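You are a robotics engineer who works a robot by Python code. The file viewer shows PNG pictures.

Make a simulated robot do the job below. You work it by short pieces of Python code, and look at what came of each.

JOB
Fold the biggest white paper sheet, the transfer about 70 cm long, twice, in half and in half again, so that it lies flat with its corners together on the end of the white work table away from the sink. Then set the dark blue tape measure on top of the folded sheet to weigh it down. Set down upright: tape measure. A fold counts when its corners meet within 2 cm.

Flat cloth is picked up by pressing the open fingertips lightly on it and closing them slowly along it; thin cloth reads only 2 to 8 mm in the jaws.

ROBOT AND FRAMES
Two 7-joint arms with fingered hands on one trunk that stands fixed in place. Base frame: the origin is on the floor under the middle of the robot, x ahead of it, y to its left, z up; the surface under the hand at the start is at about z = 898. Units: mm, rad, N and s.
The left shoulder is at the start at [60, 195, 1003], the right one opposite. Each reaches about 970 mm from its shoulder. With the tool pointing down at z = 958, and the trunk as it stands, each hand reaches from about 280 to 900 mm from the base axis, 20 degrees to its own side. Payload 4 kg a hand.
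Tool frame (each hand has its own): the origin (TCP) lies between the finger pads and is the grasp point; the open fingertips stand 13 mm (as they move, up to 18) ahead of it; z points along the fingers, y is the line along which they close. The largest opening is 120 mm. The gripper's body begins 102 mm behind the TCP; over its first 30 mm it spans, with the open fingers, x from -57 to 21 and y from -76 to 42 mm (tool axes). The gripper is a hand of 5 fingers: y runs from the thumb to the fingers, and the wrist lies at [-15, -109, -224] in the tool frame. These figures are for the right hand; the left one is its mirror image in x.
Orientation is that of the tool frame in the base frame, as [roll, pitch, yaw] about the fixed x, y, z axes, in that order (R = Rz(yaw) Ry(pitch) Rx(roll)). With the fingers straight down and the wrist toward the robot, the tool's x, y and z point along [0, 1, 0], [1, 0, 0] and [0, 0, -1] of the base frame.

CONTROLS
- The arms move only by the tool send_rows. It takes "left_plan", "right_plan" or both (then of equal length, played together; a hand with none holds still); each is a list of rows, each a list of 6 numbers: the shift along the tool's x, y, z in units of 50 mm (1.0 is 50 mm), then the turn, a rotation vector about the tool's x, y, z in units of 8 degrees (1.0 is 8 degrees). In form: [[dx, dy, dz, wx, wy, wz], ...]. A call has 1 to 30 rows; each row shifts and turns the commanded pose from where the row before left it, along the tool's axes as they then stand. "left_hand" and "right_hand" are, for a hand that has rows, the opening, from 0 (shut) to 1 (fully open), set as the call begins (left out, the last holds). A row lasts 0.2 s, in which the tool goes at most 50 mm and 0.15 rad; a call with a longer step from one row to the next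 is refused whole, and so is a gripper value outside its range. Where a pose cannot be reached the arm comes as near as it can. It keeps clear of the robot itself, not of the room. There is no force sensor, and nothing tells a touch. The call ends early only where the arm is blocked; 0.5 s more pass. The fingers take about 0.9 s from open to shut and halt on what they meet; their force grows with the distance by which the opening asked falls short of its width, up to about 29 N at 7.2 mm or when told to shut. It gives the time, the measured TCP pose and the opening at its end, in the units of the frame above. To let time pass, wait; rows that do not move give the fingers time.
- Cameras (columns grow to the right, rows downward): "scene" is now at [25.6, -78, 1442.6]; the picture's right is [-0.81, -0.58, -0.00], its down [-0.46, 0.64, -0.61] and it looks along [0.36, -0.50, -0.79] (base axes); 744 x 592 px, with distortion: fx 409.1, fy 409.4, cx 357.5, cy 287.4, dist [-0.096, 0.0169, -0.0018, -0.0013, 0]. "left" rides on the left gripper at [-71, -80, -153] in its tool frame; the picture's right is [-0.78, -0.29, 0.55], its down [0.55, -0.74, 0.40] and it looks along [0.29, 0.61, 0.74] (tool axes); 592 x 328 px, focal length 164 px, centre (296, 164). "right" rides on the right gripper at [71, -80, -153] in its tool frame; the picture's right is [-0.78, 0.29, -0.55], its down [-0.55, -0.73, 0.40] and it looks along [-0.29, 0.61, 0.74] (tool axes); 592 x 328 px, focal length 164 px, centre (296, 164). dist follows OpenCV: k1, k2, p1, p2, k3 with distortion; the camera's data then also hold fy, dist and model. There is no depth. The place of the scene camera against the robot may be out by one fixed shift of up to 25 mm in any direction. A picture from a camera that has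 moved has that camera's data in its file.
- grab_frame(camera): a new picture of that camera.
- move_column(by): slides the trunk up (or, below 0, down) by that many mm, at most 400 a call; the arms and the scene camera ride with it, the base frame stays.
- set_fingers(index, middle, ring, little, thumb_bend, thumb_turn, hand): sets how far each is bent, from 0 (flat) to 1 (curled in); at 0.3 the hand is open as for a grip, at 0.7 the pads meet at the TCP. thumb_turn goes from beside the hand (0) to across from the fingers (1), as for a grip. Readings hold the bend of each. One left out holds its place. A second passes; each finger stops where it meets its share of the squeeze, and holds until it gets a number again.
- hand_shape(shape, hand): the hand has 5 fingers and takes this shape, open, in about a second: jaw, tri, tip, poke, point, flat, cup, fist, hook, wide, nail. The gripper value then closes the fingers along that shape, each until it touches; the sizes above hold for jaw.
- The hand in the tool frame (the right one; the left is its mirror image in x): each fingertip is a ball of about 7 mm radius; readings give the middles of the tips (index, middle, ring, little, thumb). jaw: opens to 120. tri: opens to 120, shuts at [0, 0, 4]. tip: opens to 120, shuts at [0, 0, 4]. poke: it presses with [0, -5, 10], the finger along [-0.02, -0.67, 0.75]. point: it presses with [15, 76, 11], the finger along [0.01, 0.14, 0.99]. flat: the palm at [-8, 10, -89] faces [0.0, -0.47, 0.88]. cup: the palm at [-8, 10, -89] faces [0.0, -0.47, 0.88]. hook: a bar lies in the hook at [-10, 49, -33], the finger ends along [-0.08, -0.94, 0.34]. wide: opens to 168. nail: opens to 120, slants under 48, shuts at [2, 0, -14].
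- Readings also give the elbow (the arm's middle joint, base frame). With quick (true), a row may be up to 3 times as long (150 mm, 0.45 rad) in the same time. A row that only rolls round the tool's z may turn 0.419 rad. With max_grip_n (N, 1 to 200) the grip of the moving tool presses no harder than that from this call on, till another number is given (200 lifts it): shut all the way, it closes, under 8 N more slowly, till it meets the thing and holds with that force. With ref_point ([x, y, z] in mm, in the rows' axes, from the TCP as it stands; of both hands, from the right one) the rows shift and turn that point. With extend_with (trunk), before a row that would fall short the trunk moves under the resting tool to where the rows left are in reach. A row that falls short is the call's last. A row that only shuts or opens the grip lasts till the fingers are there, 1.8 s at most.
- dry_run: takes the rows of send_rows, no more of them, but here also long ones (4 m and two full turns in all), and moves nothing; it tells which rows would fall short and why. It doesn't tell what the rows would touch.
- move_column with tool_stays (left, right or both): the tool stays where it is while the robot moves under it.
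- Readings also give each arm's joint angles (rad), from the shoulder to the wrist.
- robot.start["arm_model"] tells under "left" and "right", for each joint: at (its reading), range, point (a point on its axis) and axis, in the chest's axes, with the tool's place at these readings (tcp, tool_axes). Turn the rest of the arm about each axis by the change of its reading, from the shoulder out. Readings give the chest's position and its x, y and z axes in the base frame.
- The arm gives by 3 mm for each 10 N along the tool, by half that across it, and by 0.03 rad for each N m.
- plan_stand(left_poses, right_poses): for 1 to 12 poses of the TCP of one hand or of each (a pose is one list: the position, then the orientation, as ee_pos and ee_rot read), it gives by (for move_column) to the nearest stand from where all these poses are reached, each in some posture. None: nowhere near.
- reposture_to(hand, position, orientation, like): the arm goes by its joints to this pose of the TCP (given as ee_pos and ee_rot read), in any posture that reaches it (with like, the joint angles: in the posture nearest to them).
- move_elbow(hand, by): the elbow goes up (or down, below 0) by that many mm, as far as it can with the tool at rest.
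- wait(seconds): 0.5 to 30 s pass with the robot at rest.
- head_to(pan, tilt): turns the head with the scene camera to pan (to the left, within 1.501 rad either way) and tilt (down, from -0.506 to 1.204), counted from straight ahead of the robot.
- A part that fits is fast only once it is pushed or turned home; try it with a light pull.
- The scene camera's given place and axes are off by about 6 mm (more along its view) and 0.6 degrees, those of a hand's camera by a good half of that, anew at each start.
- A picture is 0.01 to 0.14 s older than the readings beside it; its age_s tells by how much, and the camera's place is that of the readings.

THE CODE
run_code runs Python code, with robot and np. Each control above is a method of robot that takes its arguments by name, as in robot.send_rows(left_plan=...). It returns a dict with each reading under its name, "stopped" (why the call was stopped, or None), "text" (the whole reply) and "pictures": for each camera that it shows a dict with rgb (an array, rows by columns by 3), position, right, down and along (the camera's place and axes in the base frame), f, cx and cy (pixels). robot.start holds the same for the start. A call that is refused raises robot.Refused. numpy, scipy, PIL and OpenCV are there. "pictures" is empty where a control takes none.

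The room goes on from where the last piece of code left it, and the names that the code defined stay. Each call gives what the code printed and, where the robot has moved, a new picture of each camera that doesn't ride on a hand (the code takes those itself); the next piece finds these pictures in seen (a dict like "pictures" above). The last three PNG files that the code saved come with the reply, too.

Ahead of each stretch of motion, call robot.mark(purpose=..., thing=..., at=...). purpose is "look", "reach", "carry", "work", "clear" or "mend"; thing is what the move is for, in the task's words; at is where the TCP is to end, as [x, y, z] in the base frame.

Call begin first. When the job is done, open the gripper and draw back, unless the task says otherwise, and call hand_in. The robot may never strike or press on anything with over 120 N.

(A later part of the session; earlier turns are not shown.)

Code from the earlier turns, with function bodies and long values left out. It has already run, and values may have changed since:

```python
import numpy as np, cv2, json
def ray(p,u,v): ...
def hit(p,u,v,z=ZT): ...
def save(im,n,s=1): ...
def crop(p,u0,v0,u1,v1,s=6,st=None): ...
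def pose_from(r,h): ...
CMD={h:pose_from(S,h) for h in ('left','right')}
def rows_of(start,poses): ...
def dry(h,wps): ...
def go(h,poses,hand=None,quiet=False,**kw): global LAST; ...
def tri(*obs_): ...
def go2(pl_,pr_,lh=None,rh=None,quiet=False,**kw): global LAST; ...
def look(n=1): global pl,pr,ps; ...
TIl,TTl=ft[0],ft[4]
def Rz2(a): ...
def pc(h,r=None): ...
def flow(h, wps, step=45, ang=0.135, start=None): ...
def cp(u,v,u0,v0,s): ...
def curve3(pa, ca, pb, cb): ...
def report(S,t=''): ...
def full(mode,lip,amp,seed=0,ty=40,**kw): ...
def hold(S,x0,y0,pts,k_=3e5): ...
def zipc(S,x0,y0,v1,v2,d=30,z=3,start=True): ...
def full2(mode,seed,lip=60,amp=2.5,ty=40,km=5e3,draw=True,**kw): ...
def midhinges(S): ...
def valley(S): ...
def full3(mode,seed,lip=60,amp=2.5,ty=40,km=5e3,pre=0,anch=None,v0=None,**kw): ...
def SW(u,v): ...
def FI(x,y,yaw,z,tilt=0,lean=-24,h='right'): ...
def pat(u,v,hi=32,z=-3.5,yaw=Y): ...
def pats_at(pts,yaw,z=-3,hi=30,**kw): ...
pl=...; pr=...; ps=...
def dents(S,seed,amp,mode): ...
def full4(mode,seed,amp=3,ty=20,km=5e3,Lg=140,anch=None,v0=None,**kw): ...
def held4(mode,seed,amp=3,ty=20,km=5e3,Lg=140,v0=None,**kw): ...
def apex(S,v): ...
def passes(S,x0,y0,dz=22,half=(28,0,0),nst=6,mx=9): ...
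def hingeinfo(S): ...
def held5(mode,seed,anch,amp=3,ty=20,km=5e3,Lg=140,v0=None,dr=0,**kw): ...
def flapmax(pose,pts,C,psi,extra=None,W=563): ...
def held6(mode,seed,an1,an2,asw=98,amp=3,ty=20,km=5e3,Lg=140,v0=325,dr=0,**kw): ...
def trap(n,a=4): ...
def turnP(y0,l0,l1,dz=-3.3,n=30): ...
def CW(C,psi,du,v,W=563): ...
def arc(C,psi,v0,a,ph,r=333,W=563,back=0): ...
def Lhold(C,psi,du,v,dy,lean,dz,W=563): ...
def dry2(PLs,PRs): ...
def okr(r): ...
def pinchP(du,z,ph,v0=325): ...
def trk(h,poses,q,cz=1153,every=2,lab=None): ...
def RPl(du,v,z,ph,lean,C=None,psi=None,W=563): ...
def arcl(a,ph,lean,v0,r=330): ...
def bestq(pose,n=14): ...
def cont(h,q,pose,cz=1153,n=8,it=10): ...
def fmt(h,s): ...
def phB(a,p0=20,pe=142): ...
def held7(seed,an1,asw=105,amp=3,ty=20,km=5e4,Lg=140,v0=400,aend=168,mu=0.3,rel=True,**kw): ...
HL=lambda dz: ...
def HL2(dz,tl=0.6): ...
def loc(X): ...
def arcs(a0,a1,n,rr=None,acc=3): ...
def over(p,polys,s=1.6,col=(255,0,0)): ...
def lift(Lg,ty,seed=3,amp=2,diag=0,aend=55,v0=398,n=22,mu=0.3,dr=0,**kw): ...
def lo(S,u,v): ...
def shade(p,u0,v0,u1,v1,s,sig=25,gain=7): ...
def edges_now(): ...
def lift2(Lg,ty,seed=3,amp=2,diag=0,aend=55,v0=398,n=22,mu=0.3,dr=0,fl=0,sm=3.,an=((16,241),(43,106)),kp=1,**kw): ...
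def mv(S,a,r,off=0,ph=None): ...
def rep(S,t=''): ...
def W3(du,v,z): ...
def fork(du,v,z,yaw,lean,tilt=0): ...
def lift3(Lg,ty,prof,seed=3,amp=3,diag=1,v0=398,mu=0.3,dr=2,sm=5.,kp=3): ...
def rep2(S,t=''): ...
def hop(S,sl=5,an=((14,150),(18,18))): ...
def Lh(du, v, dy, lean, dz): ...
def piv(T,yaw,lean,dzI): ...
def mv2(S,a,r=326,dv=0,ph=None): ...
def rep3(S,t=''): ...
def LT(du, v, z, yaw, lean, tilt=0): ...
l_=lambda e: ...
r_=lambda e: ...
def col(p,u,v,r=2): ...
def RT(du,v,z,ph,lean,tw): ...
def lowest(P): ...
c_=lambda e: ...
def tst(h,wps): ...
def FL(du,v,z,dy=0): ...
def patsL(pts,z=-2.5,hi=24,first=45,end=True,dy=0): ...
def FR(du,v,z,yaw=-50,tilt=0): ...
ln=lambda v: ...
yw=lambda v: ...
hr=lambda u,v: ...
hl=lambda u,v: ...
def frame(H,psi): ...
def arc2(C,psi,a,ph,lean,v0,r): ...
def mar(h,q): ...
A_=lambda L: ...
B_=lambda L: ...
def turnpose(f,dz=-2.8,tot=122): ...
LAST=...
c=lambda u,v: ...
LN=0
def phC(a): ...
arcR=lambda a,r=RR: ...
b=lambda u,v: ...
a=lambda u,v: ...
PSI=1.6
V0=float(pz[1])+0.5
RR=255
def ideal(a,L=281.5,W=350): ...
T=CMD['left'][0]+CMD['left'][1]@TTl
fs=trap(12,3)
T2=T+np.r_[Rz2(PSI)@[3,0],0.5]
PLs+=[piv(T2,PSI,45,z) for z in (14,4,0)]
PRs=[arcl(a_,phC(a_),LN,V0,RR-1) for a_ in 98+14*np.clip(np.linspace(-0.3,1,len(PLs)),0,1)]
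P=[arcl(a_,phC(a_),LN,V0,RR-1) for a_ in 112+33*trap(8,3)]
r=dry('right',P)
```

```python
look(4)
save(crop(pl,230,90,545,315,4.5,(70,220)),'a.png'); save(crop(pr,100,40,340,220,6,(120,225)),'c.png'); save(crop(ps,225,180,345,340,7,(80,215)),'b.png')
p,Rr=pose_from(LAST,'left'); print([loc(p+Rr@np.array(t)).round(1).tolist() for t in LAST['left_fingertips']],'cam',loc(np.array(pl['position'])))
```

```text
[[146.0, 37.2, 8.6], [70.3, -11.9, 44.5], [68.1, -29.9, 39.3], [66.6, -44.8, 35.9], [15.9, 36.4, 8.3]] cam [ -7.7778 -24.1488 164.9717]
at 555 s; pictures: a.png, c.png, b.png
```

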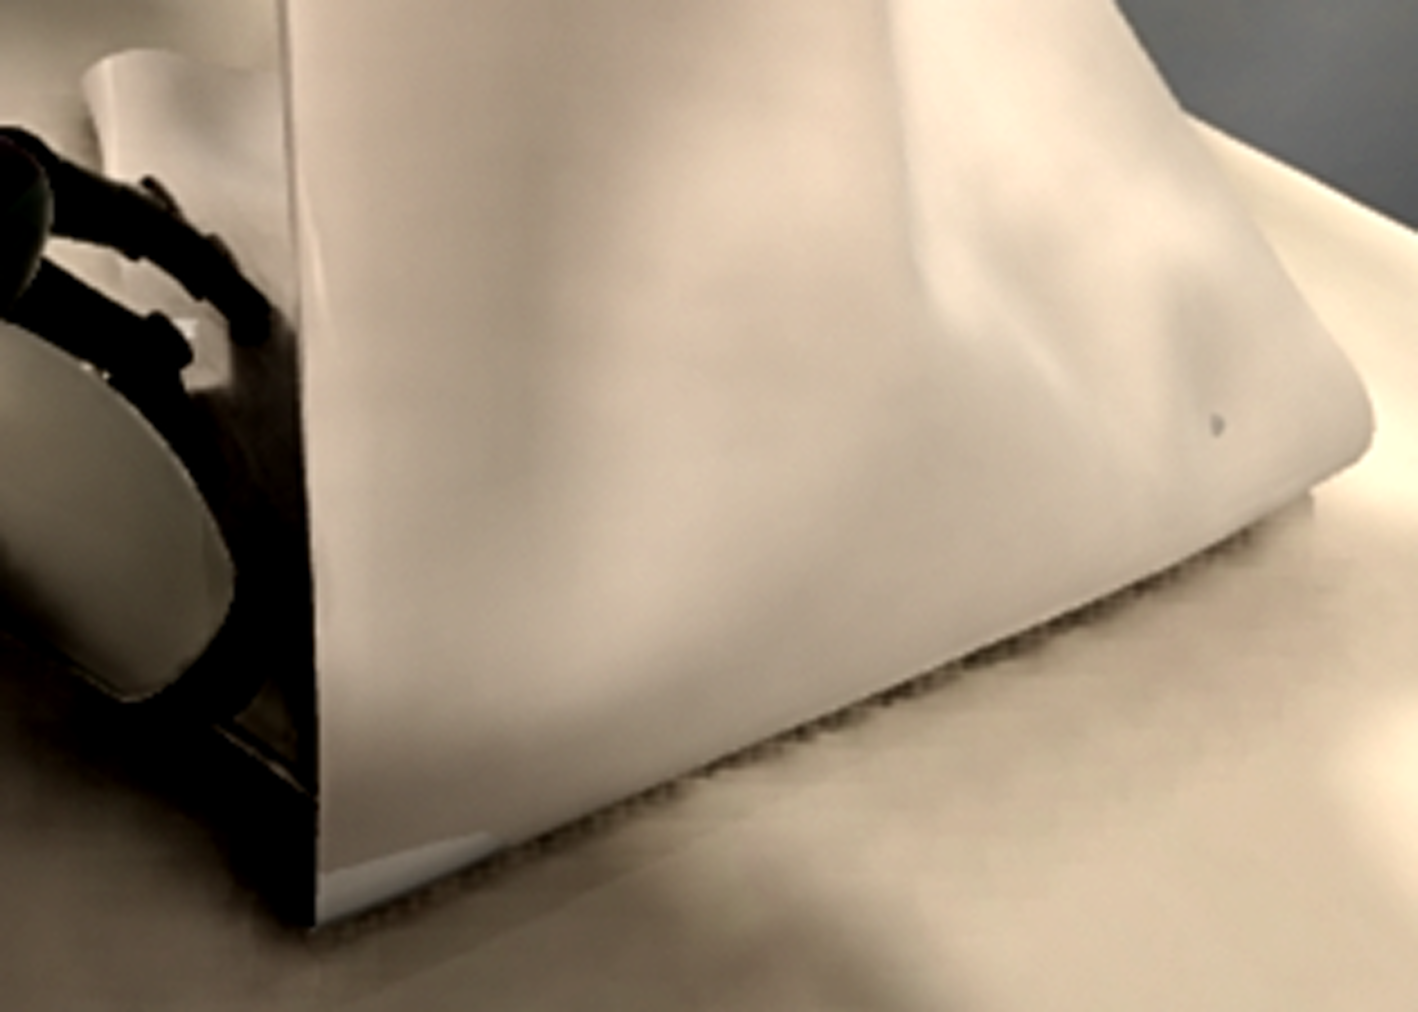

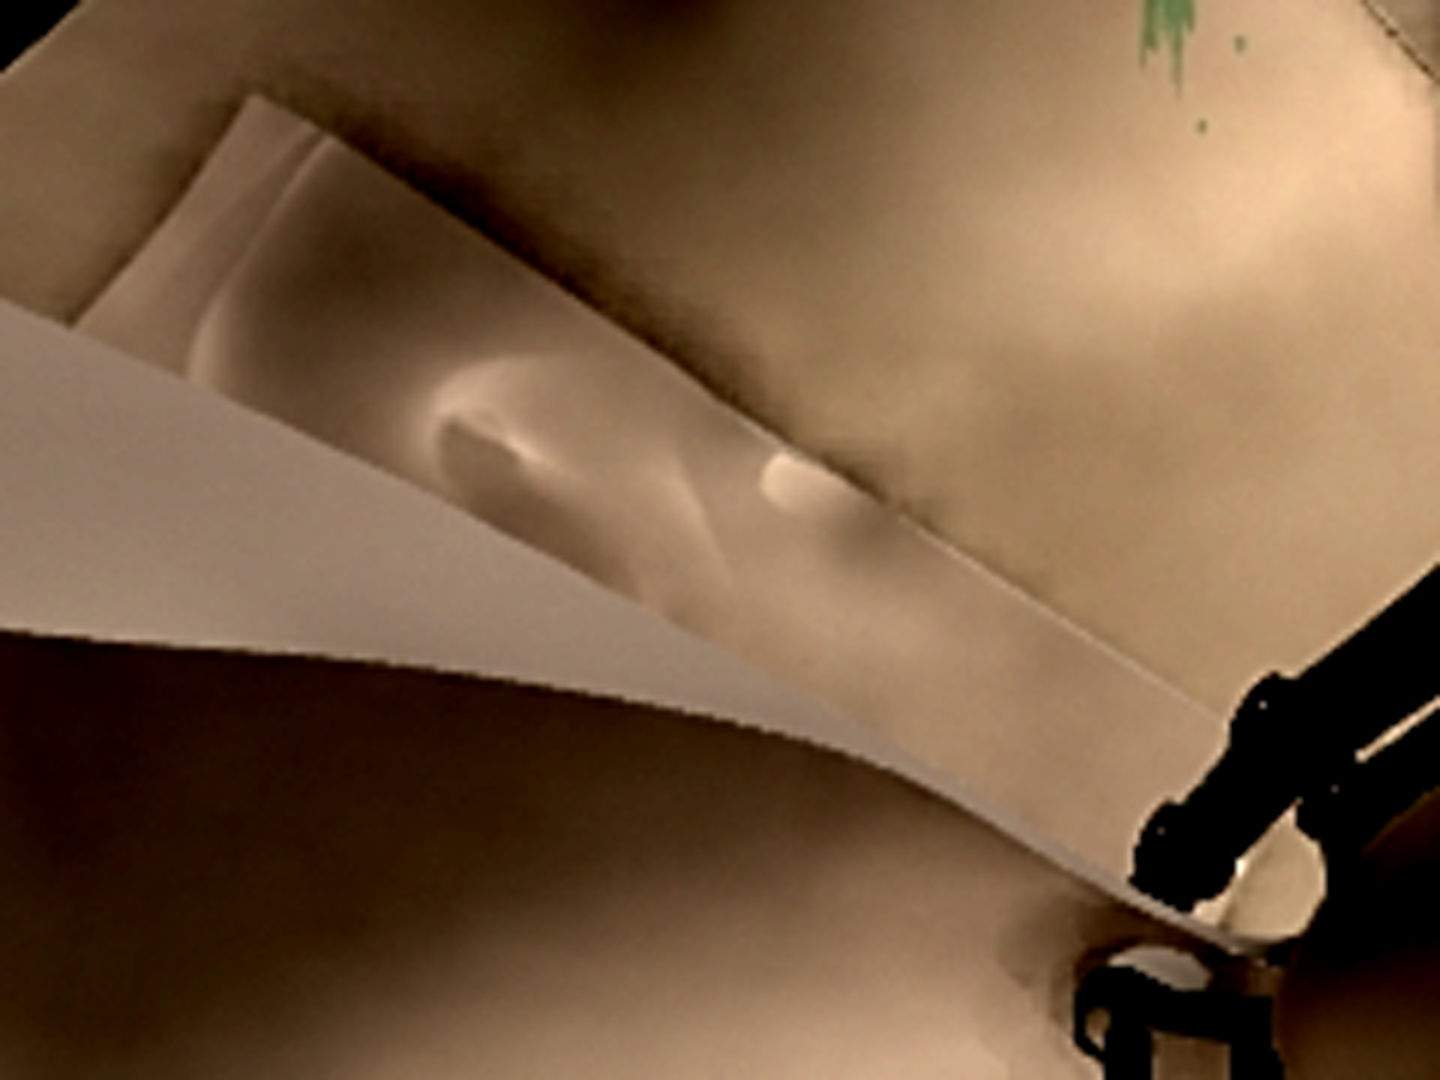

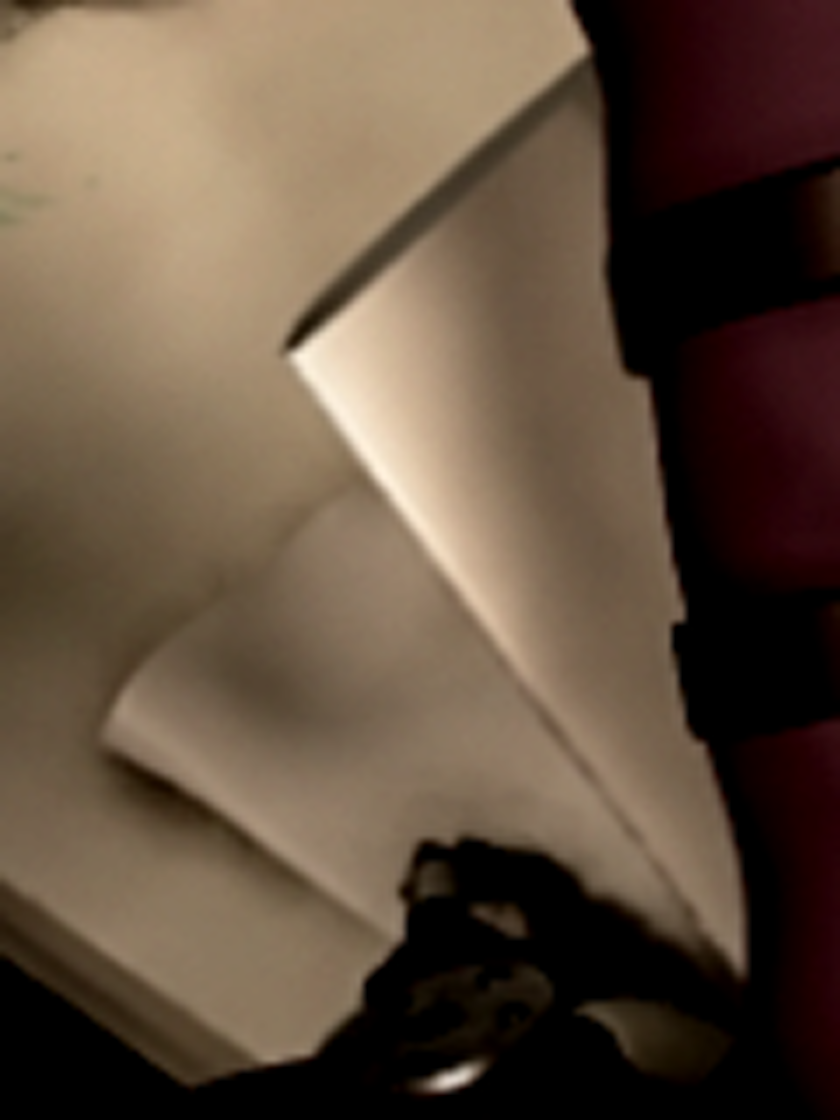

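```python
a=lambda u,v:(pl,cp(u,v,230,90,4.5)); c=lambda u,v:(pr,cp(u,v,100,40,6)); b=lambda u,v:(ps,cp(u,v,225,180,7))
X,e=tri(a(80,80),c(252,95),b(100,742)); print('N',loc(X).round(1),e)
print('end edge',[loc(hit(pr,*c(*u)[1],900)).round(1).tolist() for u in [(900,515),(1050,607),(1225,720),(1243,862),(1228,922)]])
print('hinge',[loc(hit(pl,*a(*u)[1],z)).round().tolist() for u,z in [((317,925),903),((510,848),903),((800,725),906),((1100,592),912),((1360,458),920)]])
print('cam',loc(np.array(pr['position'])),'pinch',loc(pc('right')))
d=ray(ps,*b(288,352)[1]); o_=np.array(ps['position']); print([(loc(o_+d*t).round().tolist(),round(np.linalg.norm(loc(o_+d*t)-[4,3,2]))) for t in range(560,680,20)])
```

```text
N [274.4  -0.2  10.5] [[1.0, 0.6], [-1.0, -0.8], [-0.4, -0.0]]
end edge [[285.6, 182.5, 1.0], [289.9, 236.9, 1.0], [293.8, 309.0, 1.0], [256.0, 342.5, 1.0], [235.5, 349.3, 1.0]]
hinge [[-2.0, 9.0, 4.0], [-2.0, 49.0, 4.0], [-0.0, 125.0, 7.0], [4.0, 234.0, 13.0], [13.0, 382.0, 21.0]]
cam [216.0474 205.2524 321.005 ] pinch [207.5009 269.2431 145.022 ]
[([104.0, -35.0, 296.0], 313), ([116.0, -26.0, 282.0], 303), ([127.0, -17.0, 269.0], 294), ([138.0, -8.0, 255.0], 286), ([149.0, 1.0, 241.0], 280), ([160.0, 10.0, 227.0], 274)]
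at 555 s; pictures: none, as the robot has not moved
```

```python
I0=CMD['left'][0]+CMD['left'][1]@TIl; print(loc(I0))
def pivI(I,yaw,lean,dzT):
    _,o=piv([0,0,0],yaw,lean,-dzT); return (np.array(I)-o@TIl,o)
PLs=[pivI(I0,PSI,45,5),pivI(I0,PSI-1,45,9)]+[pivI(I0,PSI-1-29*f,45+3*f,9+4*f) for f in trap(6,2)]
print([loc(p+o@TTl).round().tolist() for p,o in PLs])
tg=np.array([266.5,265.])
def arcE(a,r=256,tw=0):
    f=(a-145)/33; a_=np.radians(a)
    return RT(-r*np.cos(a_)+f*(tg[0]-256)*0.8,V0+f*(tg[1]-V0),r*np.sin(a_),phC(a),LN,tw)
PRs=[CMD['right']]*4+[arcE(146+16*f,254,12*f) for f in trap(6,2)]
r=dry2(PLs,PRs)
print([round(lowest(q)) for q in PRs])
for tw in (0,10,20,30):
    q=RT(tg[0],tg[1],10,121,LN,tw); print(tw,round(lowest(q),1),tst('right',[q])[:80])
if okr(r):
    go2(PLs,PRs); look(2); save(over(ps,ideal(162)),'s.png')
```

```text
[145.6334  38.2633   5.    ]
[[12.0, 35.0, 10.0], [12.0, 32.0, 14.0], [12.0, 27.0, 14.0], [14.0, 14.0, 15.0], [18.0, -1.0, 16.0], [23.0, -15.0, 17.0], [29.0, -27.0, 18.0], [32.0, -32.0, 18.0]]
every row is in reach
[136, 136, 136, 136, 127, 115, 101, 86, 73, 68]
0 -0.4 every row is in reach
10 -0.4 every row is in reach
20 -0.4 every row is in reach
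30 -0.2 every row is in reach
left t 560.0 pos [342.0, -356.4, 915.2] cmd [ 341.  -357.7  911.8] rot err [-0.5   0.11  0.27] w 114.1 stopped None
  bend [0.3, 0.93, 0.95, 0.96, 0.2, 0.97] q [0.112, 1.609, 1.143, 1.831, 0.888, -0.689, -1.271] elbow [412.1, 191.0, 1121.3] chest z 1147.6
  tips [[(398.2), (-390.7), (907.6)], [(359.5), (-312.2), (948.0)], [(365.5), (-295.4), (942.1)], [(370.9), (-281.6), (938.2)], [(283.3), (-325.1), (918.4)]]
right t 560.0 pos [509.0, -620.6, 980.6] cmd [ 509.2 -620.6  980.8] rot err [ 0.15  0.26 -0.28] w 0.0 stopped None
  bend [0.7, 1.0, 1.0, 1.0, 0.7, 1.0] q [0.166, 0.707, -0.602, 1.26, -0.026, 0.873, -0.55] elbow [307.8, -338.7, 1360.9] chest z 1147.6
  tips [[(508.7), (-616.5), (971.8)], [(541.4), (-617.0), (1042.9)], [(545.4), (-632.5), (1054.8)], [(545.6), (-645.3), (1062.5)], [(498.1), (-616.9), (981.1)]]
at 560 s; pictures: scene, h.png, s.png
```

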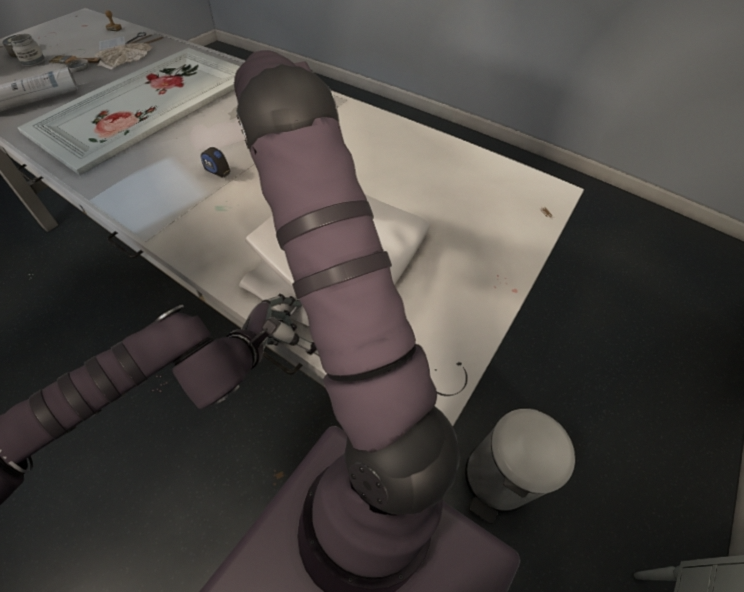

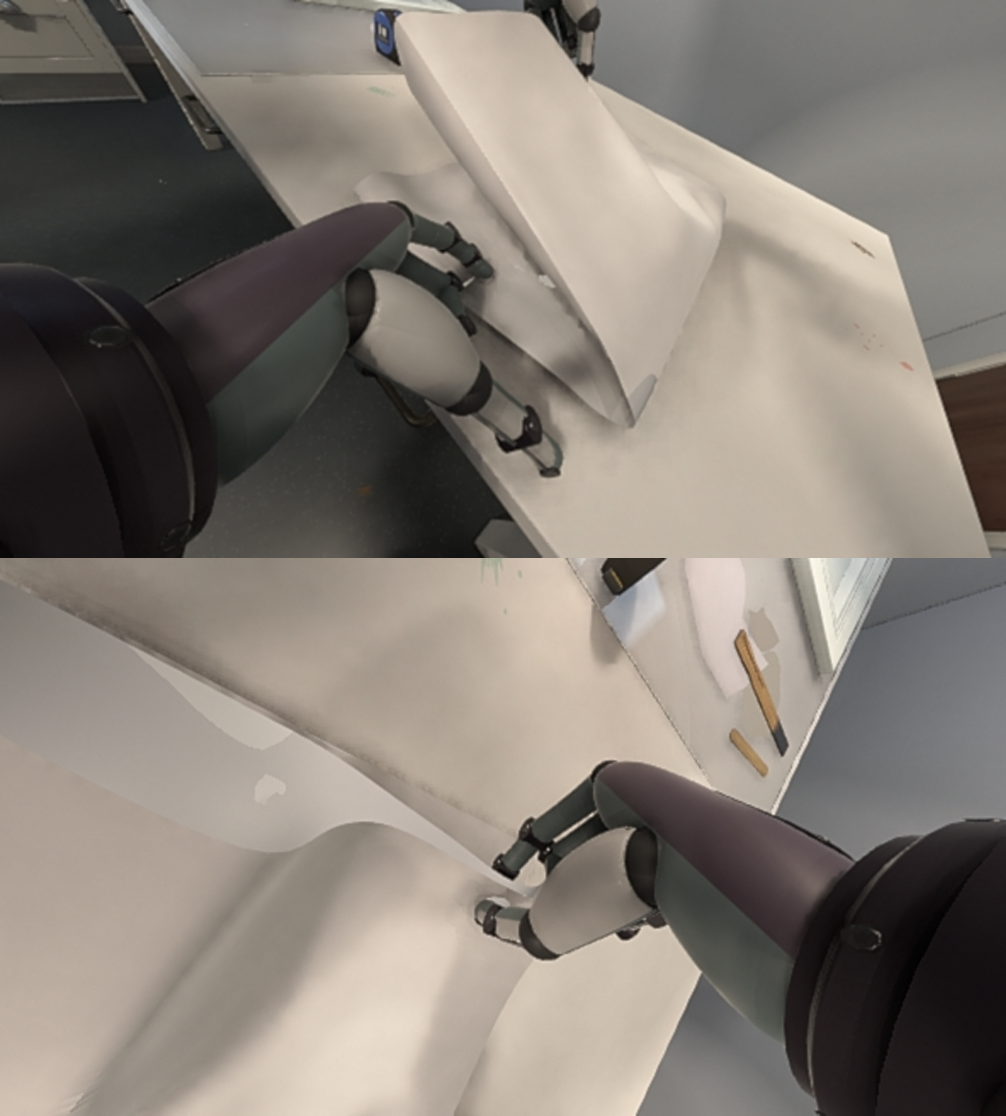

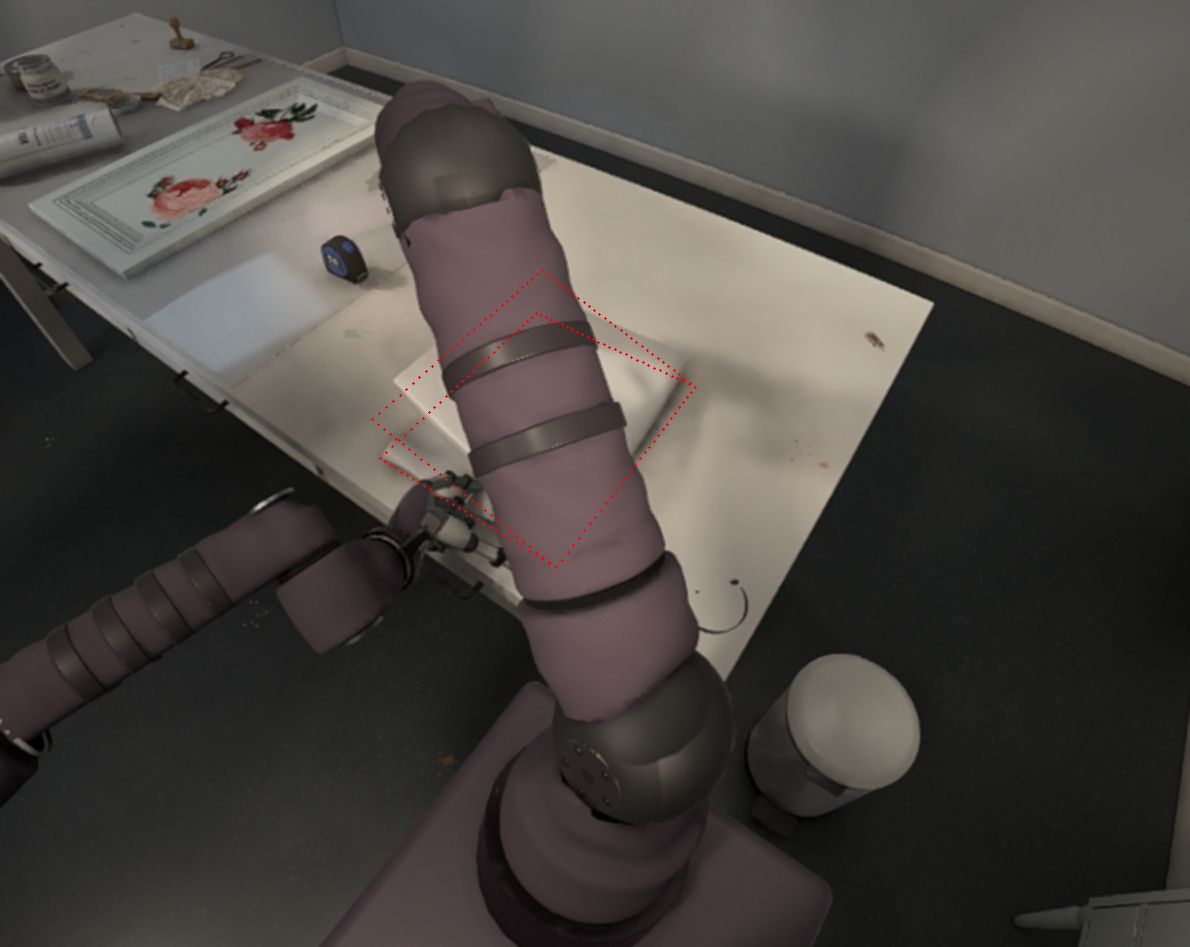

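```python
look(5)
save(crop(pr,120,60,340,240,6,(140,225)),'c.png'); save(crop(pl,200,0,440,260,4.5,(80,220)),'a.png'); save(crop(pr,230,170,350,328,7,(140,225)),'b.png')
print(loc(np.array(pr['position'])),loc(np.array(pl['position'])),loc(pc('right')))
```

```text
[267.6139 168.3812 237.6108] [ 60.0129 -90.824  173.5354] [244.4708 264.6721  77.4122]
at 561 s; pictures: c.png, a.png, b.png
```

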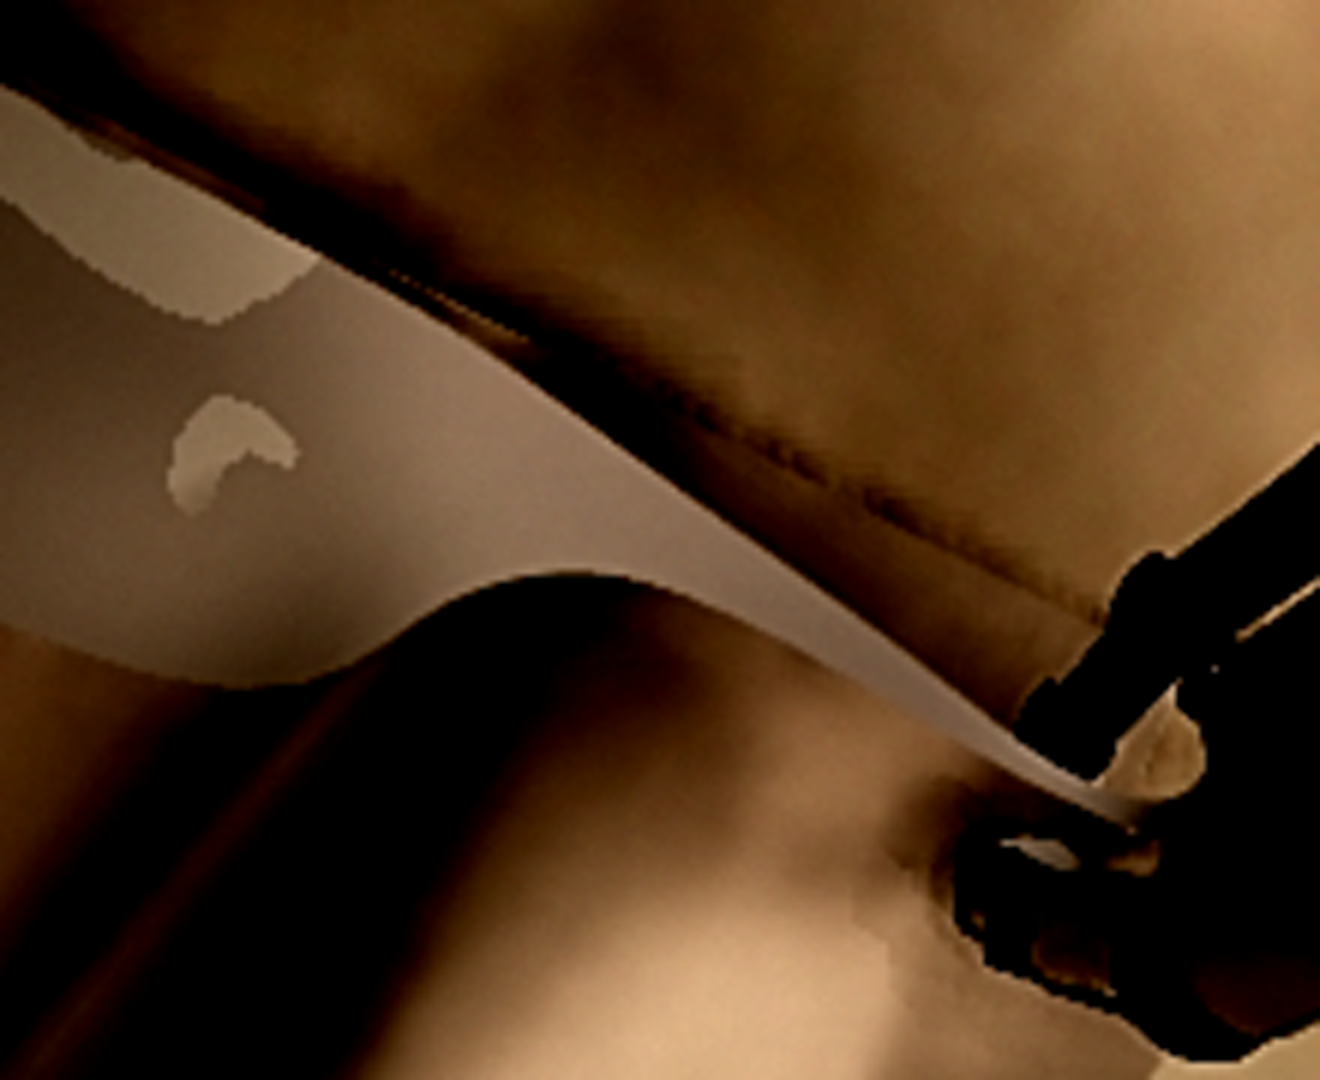

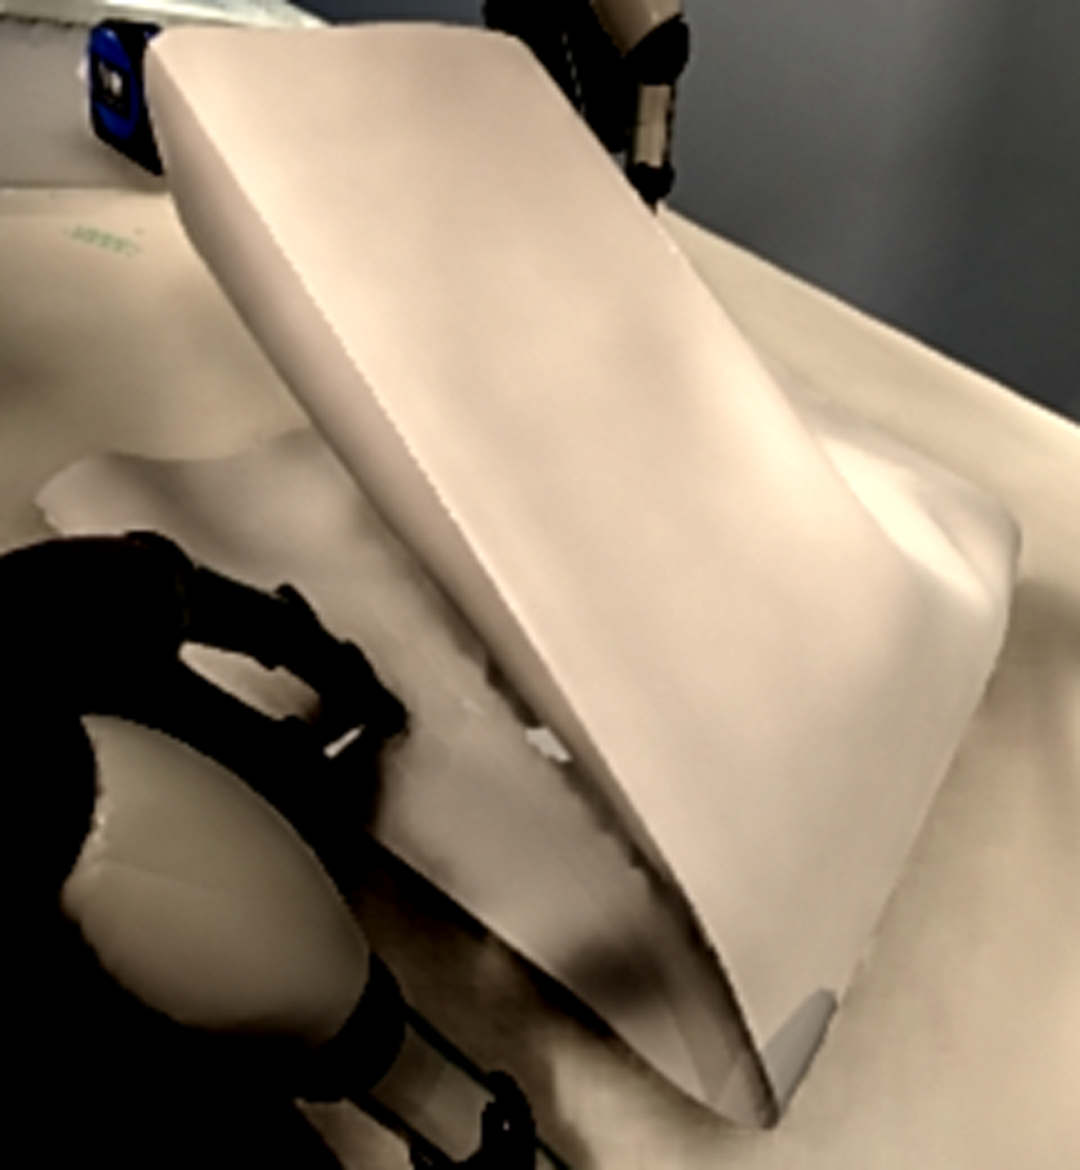

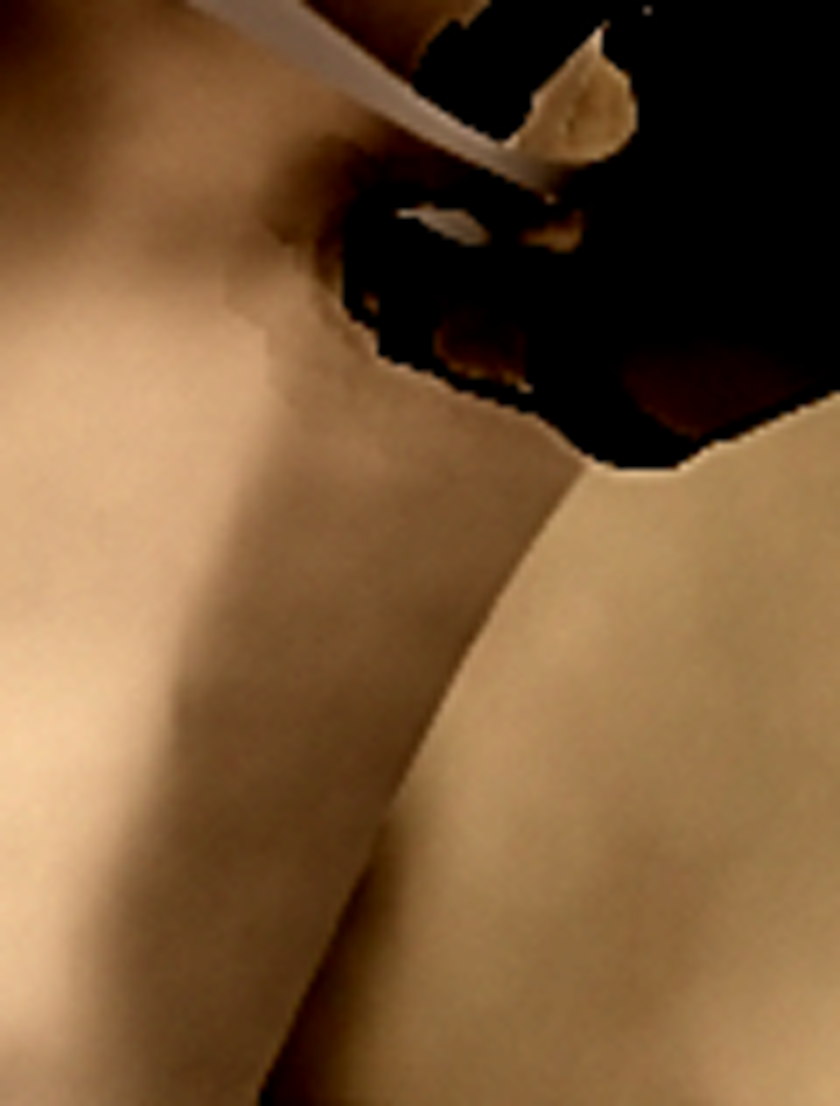

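```python
c=lambda u,v:(pr,cp(u,v,120,60,6)); a=lambda u,v:(pl,cp(u,v,200,0,4.5))
print('end edge',[loc(hit(pr,*c(*u)[1],900)).round(1).tolist() for u in [(95,115),(262,205),(400,275),(530,342),(700,425),(820,483),(950,548),(1095,622)]])
print('far edge',[loc(hit(pr,*c(*u)[1],900)).round(1).tolist() for u in [(1168,722),(1148,775)]])
save(crop(ps,225,190,440,340,6,(80,215)),'b.png')
print('kink',loc(hit(pl,*a(770,1125)[1],902)).round(1))
```

```text
end edge [[280.6, 83.1, 1.0], [282.3, 107.8, 1.0], [284.6, 130.5, 1.0], [286.9, 154.7, 1.0], [291.2, 190.7, 1.0], [294.8, 220.0, 1.0], [298.8, 256.5, 1.0], [303.7, 304.6, 1.0]]
far edge [[290.9, 343.1, 1.0], [274.4, 346.0, 1.0]]
kink [-1.5 25.4  3. ]
at 561 s; pictures: b.png
```

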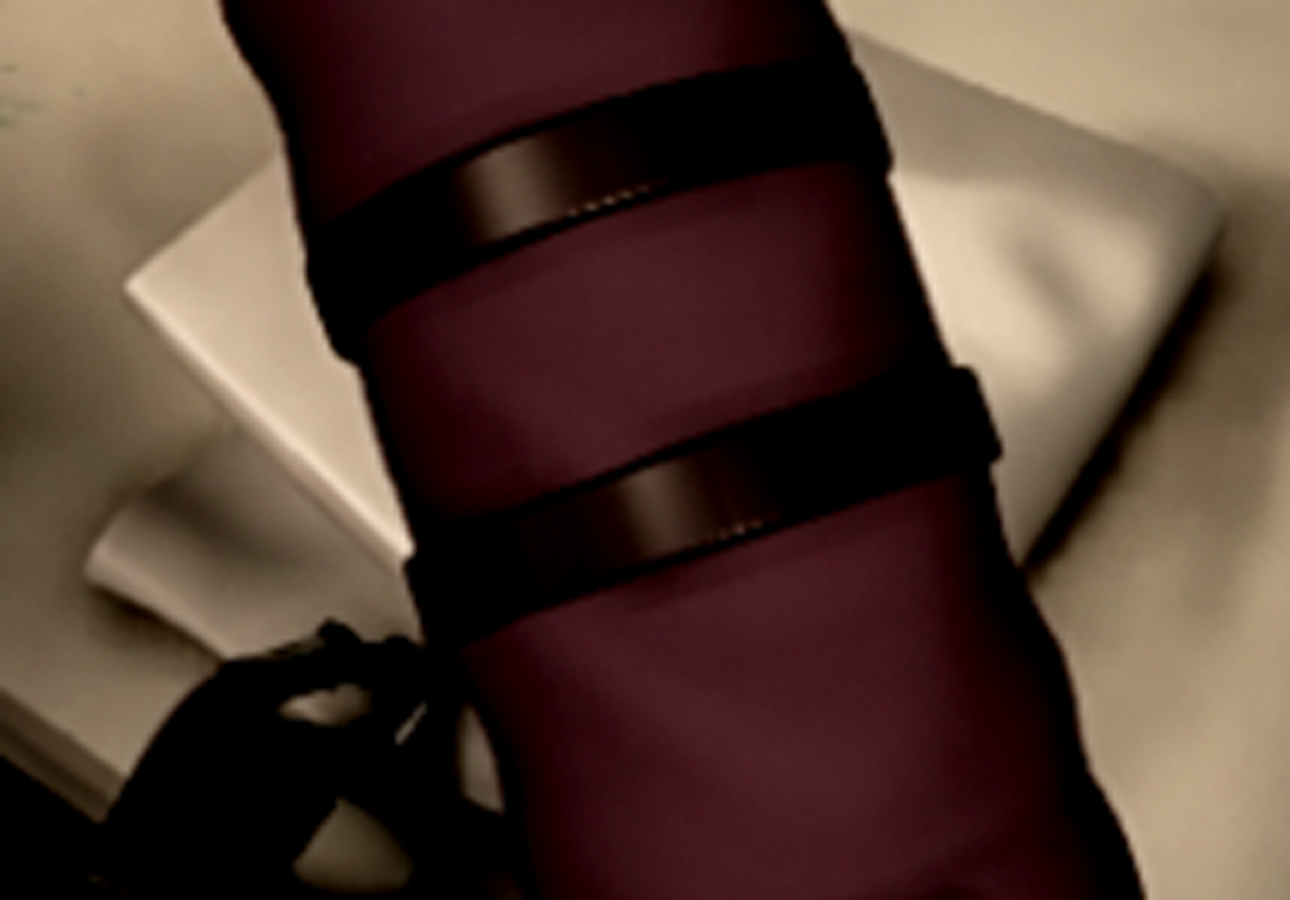

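```python
R_=[cp(u,v,230,170,7) for u,v in [(585,465),(520,560),(470,650),(430,735),(392,812),(340,920),(300,1010),(262,1095)]]
S_=[cp(u,v,225,190,6) for u,v in [(600,-75),(850,35),(960,85),(1080,135),(1180,178),(1215,205),(1222,235)]]
for X in curve3(pr,R_,ps,S_): print(loc(X[:3]).round(),X[3].round(1))
b=lambda u,v:(ps,cp(u,v,225,190,6))
for n,o in [('F',(a(150,45),b(127,287))),('N',(a(37,500),b(87,570))),('far loop',(a(1018,535),b(1222,222)))]:
    X,e=tri(*o); print(n,loc(X).round(1),e)
print('outer edge', [loc(X[:3]).round().tolist() for X in curve3(pr,[hr(*u) for u in [(5,740),(100,792),(200,838),(280,852),(360,823),(430,848),(480,878)]],pl,[a(*u)[1] for u in [(150,45),(250,30),(400,22),(515,38),(560,110),(640,200)]])])
```

```text
[ 141.  606. -203.] 0.5
[ 106.  552. -156.] 0.0
[119. 445. -47.] 0.0
[ 84. 458. -59.] 0.1
[ 74. 436. -35.] 0.6
[ 64. 410.  -7.] 1.4
[ 57. 393.  12.] 2.2
[ 51. 380.  27.] 2.9
F [254.   34.7 131.5] [[0.9, 0.2], [-0.5, 0.1]]
N [269.5  -2.2  15.6] [[0.4, -0.2], [-0.2, 0.2]]
far loop [ 29.4 359.4  30. ] [[0.8, 2.3], [-1.4, -2.0]]
outer edge [[243.0, 114.0, 144.0], [240.0, 128.0, 145.0], [238.0, 145.0, 144.0], [241.0, 160.0, 137.0], [259.0, 174.0, 140.0], [262.0, 201.0, 128.0], [259.0, 234.0, 115.0]]
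at 561 s; pictures: none, as the robot has not moved
```

```python
def two(du,v,dz,dyaw=6,lean=47):   # thumb at (du,v), index 134 further along the near edge
    return piv(W3(du,v,7.5+dz),PSI+dyaw,lean,0)
PLs=[pivI(I0+[0,0,8],PSI-30,48,8),pivI(I0+[0,2,24],PSI-29,48,2)]
PLs+=flow('left',[pivI(W3(205,22,40),PSI-14,47,-6),two(112,38,22)],35,0.12,start=PLs[-1])+[two(112,40,z) for z in (9,1,-3)]
print([(loc(p+o@TTl).round().tolist(),loc(p+o@TIl).round().tolist()) for p,o in PLs])
r=dry2(PLs,[CMD['right']])
if okr(r):
    robot.mark(purpose='work',thing='paper sheet (hold the lower half for the second fold)',at=PLs[-1][0].round().tolist())
    go('left',PLs); look(3); save(crop(pr,120,60,340,240,6,(140,225)),'c.png')
```

```text
[([31.0, -32.0, 21.0], [146.0, 38.0, 13.0]), ([30.0, -32.0, 31.0], [146.0, 36.0, 29.0]), ([47.0, -25.0, 32.0], [169.0, 31.0, 33.0]), ([65.0, -18.0, 33.0], [192.0, 25.0, 37.0]), ([80.0, -8.0, 33.0], [210.0, 23.0, 39.0]), ([90.0, 7.0, 32.0], [223.0, 24.0, 36.0]), ([101.0, 23.0, 31.0], [235.0, 26.0, 33.0]), ([112.0, 38.0, 30.0], [246.0, 28.0, 30.0]), ([112.0, 40.0, 16.0], [246.0, 30.0, 16.0]), ([112.0, 40.0, 8.0], [246.0, 30.0, 8.0]), ([112.0, 40.0, 4.0], [246.0, 30.0, 4.0])]
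every row is in reach
left t 563.2 pos [431.2, -384.2, 907.7] cmd [ 430.5 -386.7  904.8] rot err [-0.26 -0.17 -0.07] w 113.0 stopped None
  bend [0.3, 0.93, 0.95, 0.96, 0.2, 0.97] q [-0.066, 1.761, 1.218, 1.752, 0.433, -1.316, -0.726] elbow [399.5, 111.6, 1099.7] chest z 1151.5
  tips [[(497.8), (-378.0), (906.2)], [(416.4), (-339.0), (940.4)], [(412.0), (-321.7), (934.6)], [(408.6), (-307.2), (930.7)], [(365.3), (-393.5), (904.9)]]
at 564 s; pictures: scene, h.png, c.png
```

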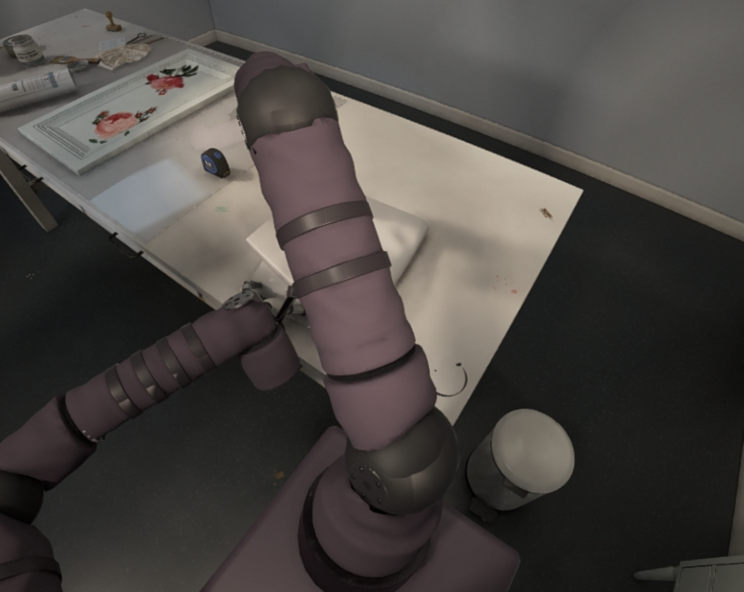

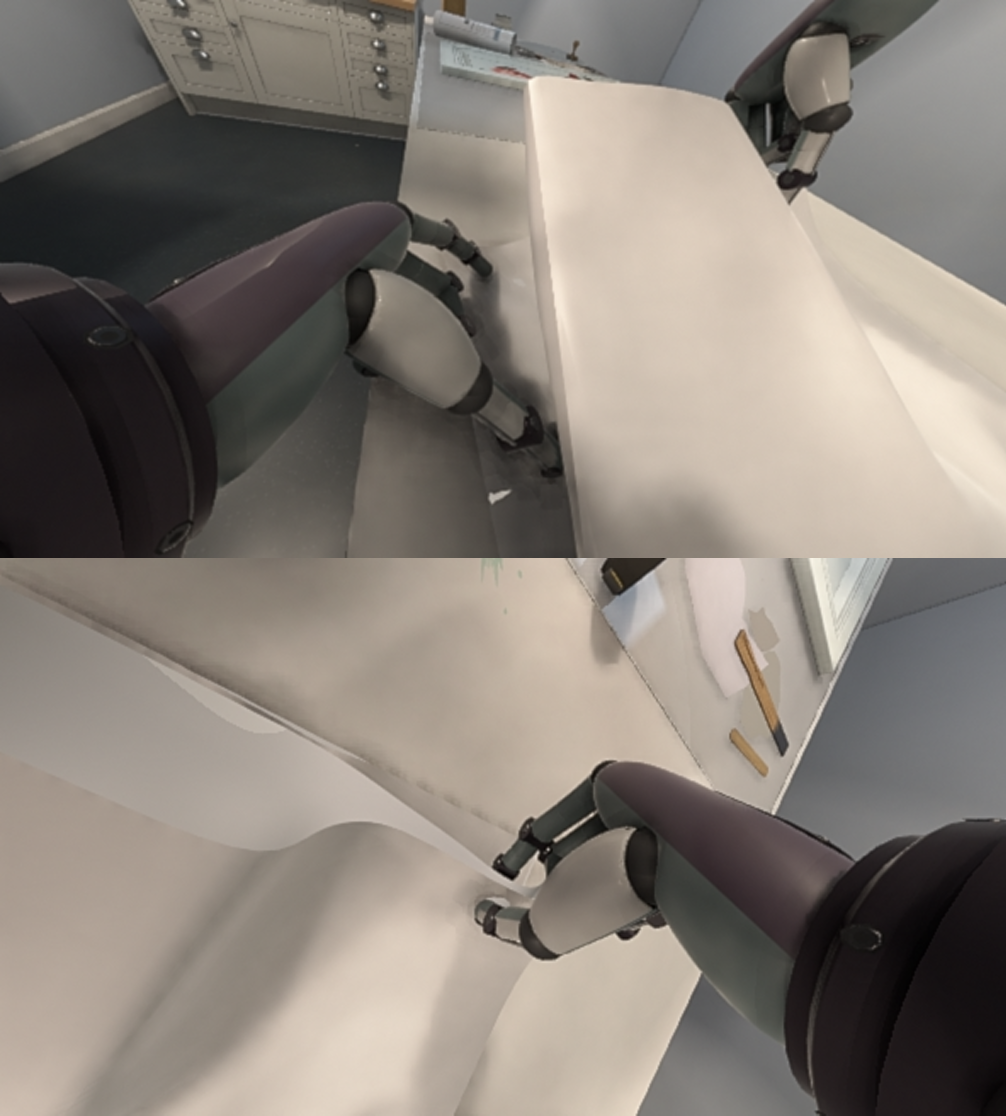

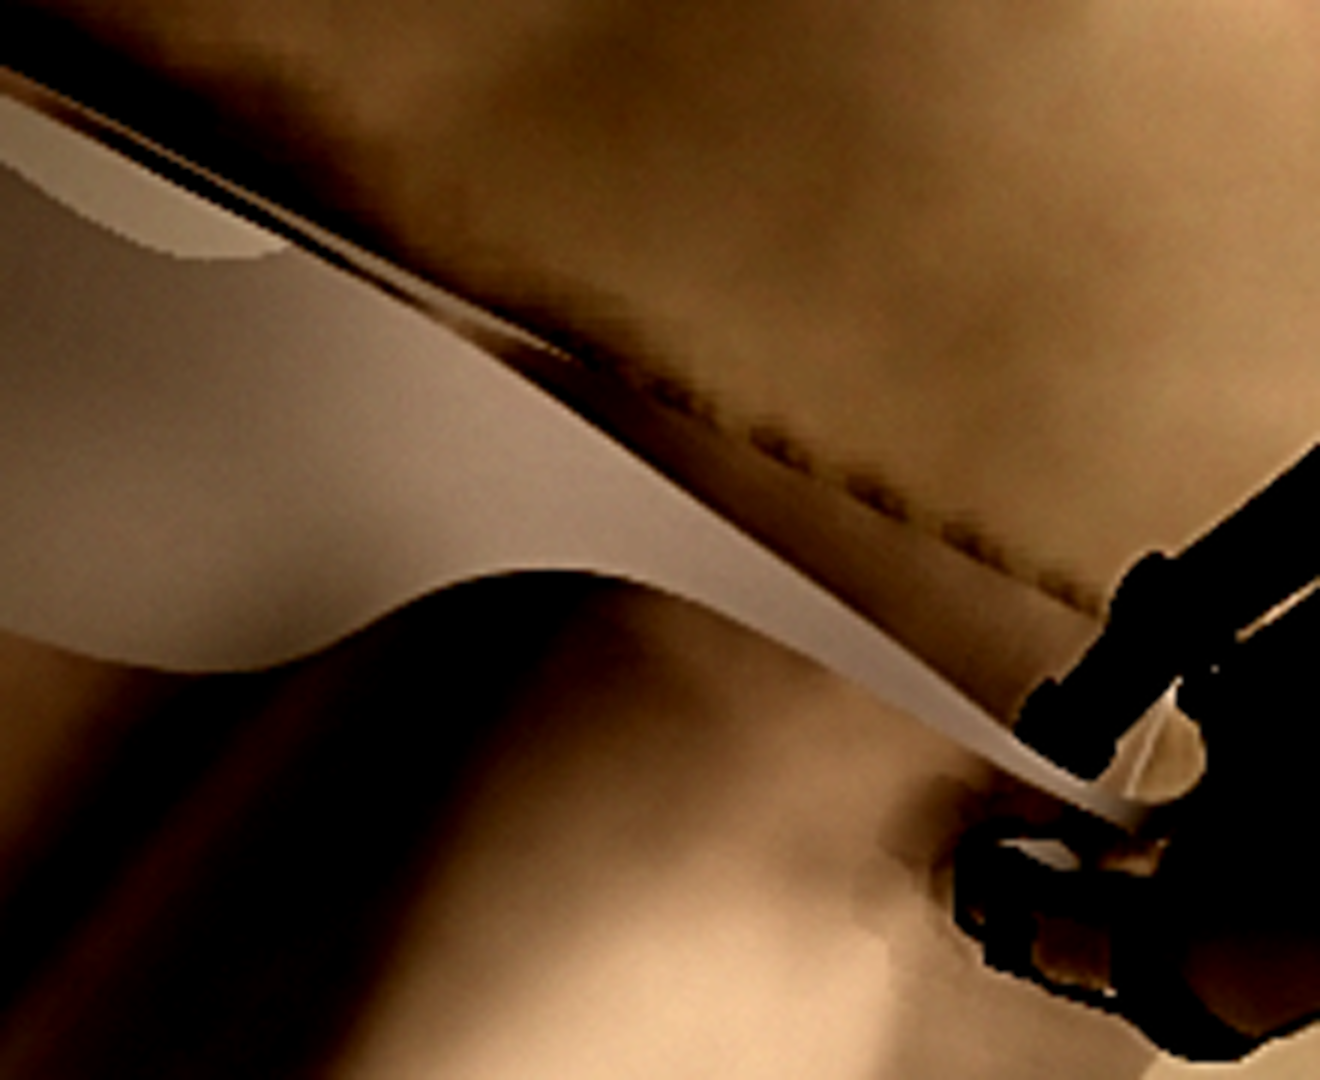

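```python
Bw=W3(307.3,340.5,0)[:2]; PSI=7.9; H2=Bw-Rz2(PSI)@[281.5,-352]; CC=frame(H2,PSI)
pz=loc(pc('right')); print(pz)
p,Rr=pose_from(LAST,'left'); print([loc(p+Rr@np.array(LAST['left_fingertips'][i])).round(1).tolist() for i in (0,4)])
P=flow('right',[RT(240,272,64,121,0,16),RT(252,275,44,121,0,20)],9,0.05)
r=dry('right',P); print(len(P))
if okr(r):
    robot.mark(purpose='work',thing='paper sheet (second fold, corners together)',at=RT(258,275,11,121,0,10)[0].round().tolist())
    go('right',P); look(3); save(crop(pr,120,60,340,240,6,(140,225)),'c.png')
```

```text
[227.0969 269.5013  77.0122]
[[254.7, 32.6, 7.2], [121.3, 29.7, 5.9]]
every row is in reach
right fingertips at the last pose, as now bent (base frame): [[533.0, -615.0, 937.0], [563.0, -601.0, 1008.0], [568.0, -614.0, 1021.0], [571.0, -625.0, 1030.0], [522.0, -615.0, 946.0]]
6
right t 567.5 pos [534.2, -617.9, 946.4] cmd [ 532.5 -616.4  946.1] rot err [ 0.39  0.13 -0.19] w 0.0 stopped None
  bend [0.7, 1.0, 1.0, 1.0, 0.7, 1.0] q [0.063, 0.777, -0.679, 1.381, -0.103, 0.634, -0.524] elbow [326.2, -311.5, 1353.4] chest z 1151.4
  tips [[(533.6), (-615.2), (937.0)], [(564.7), (-601.6), (1007.7)], [(570.1), (-614.7), (1021.8)], [(571.6), (-626.1), (1031.2)], [(522.9), (-615.4), (946.3)]]
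at 568 s; pictures: scene, h.png, c.png
```

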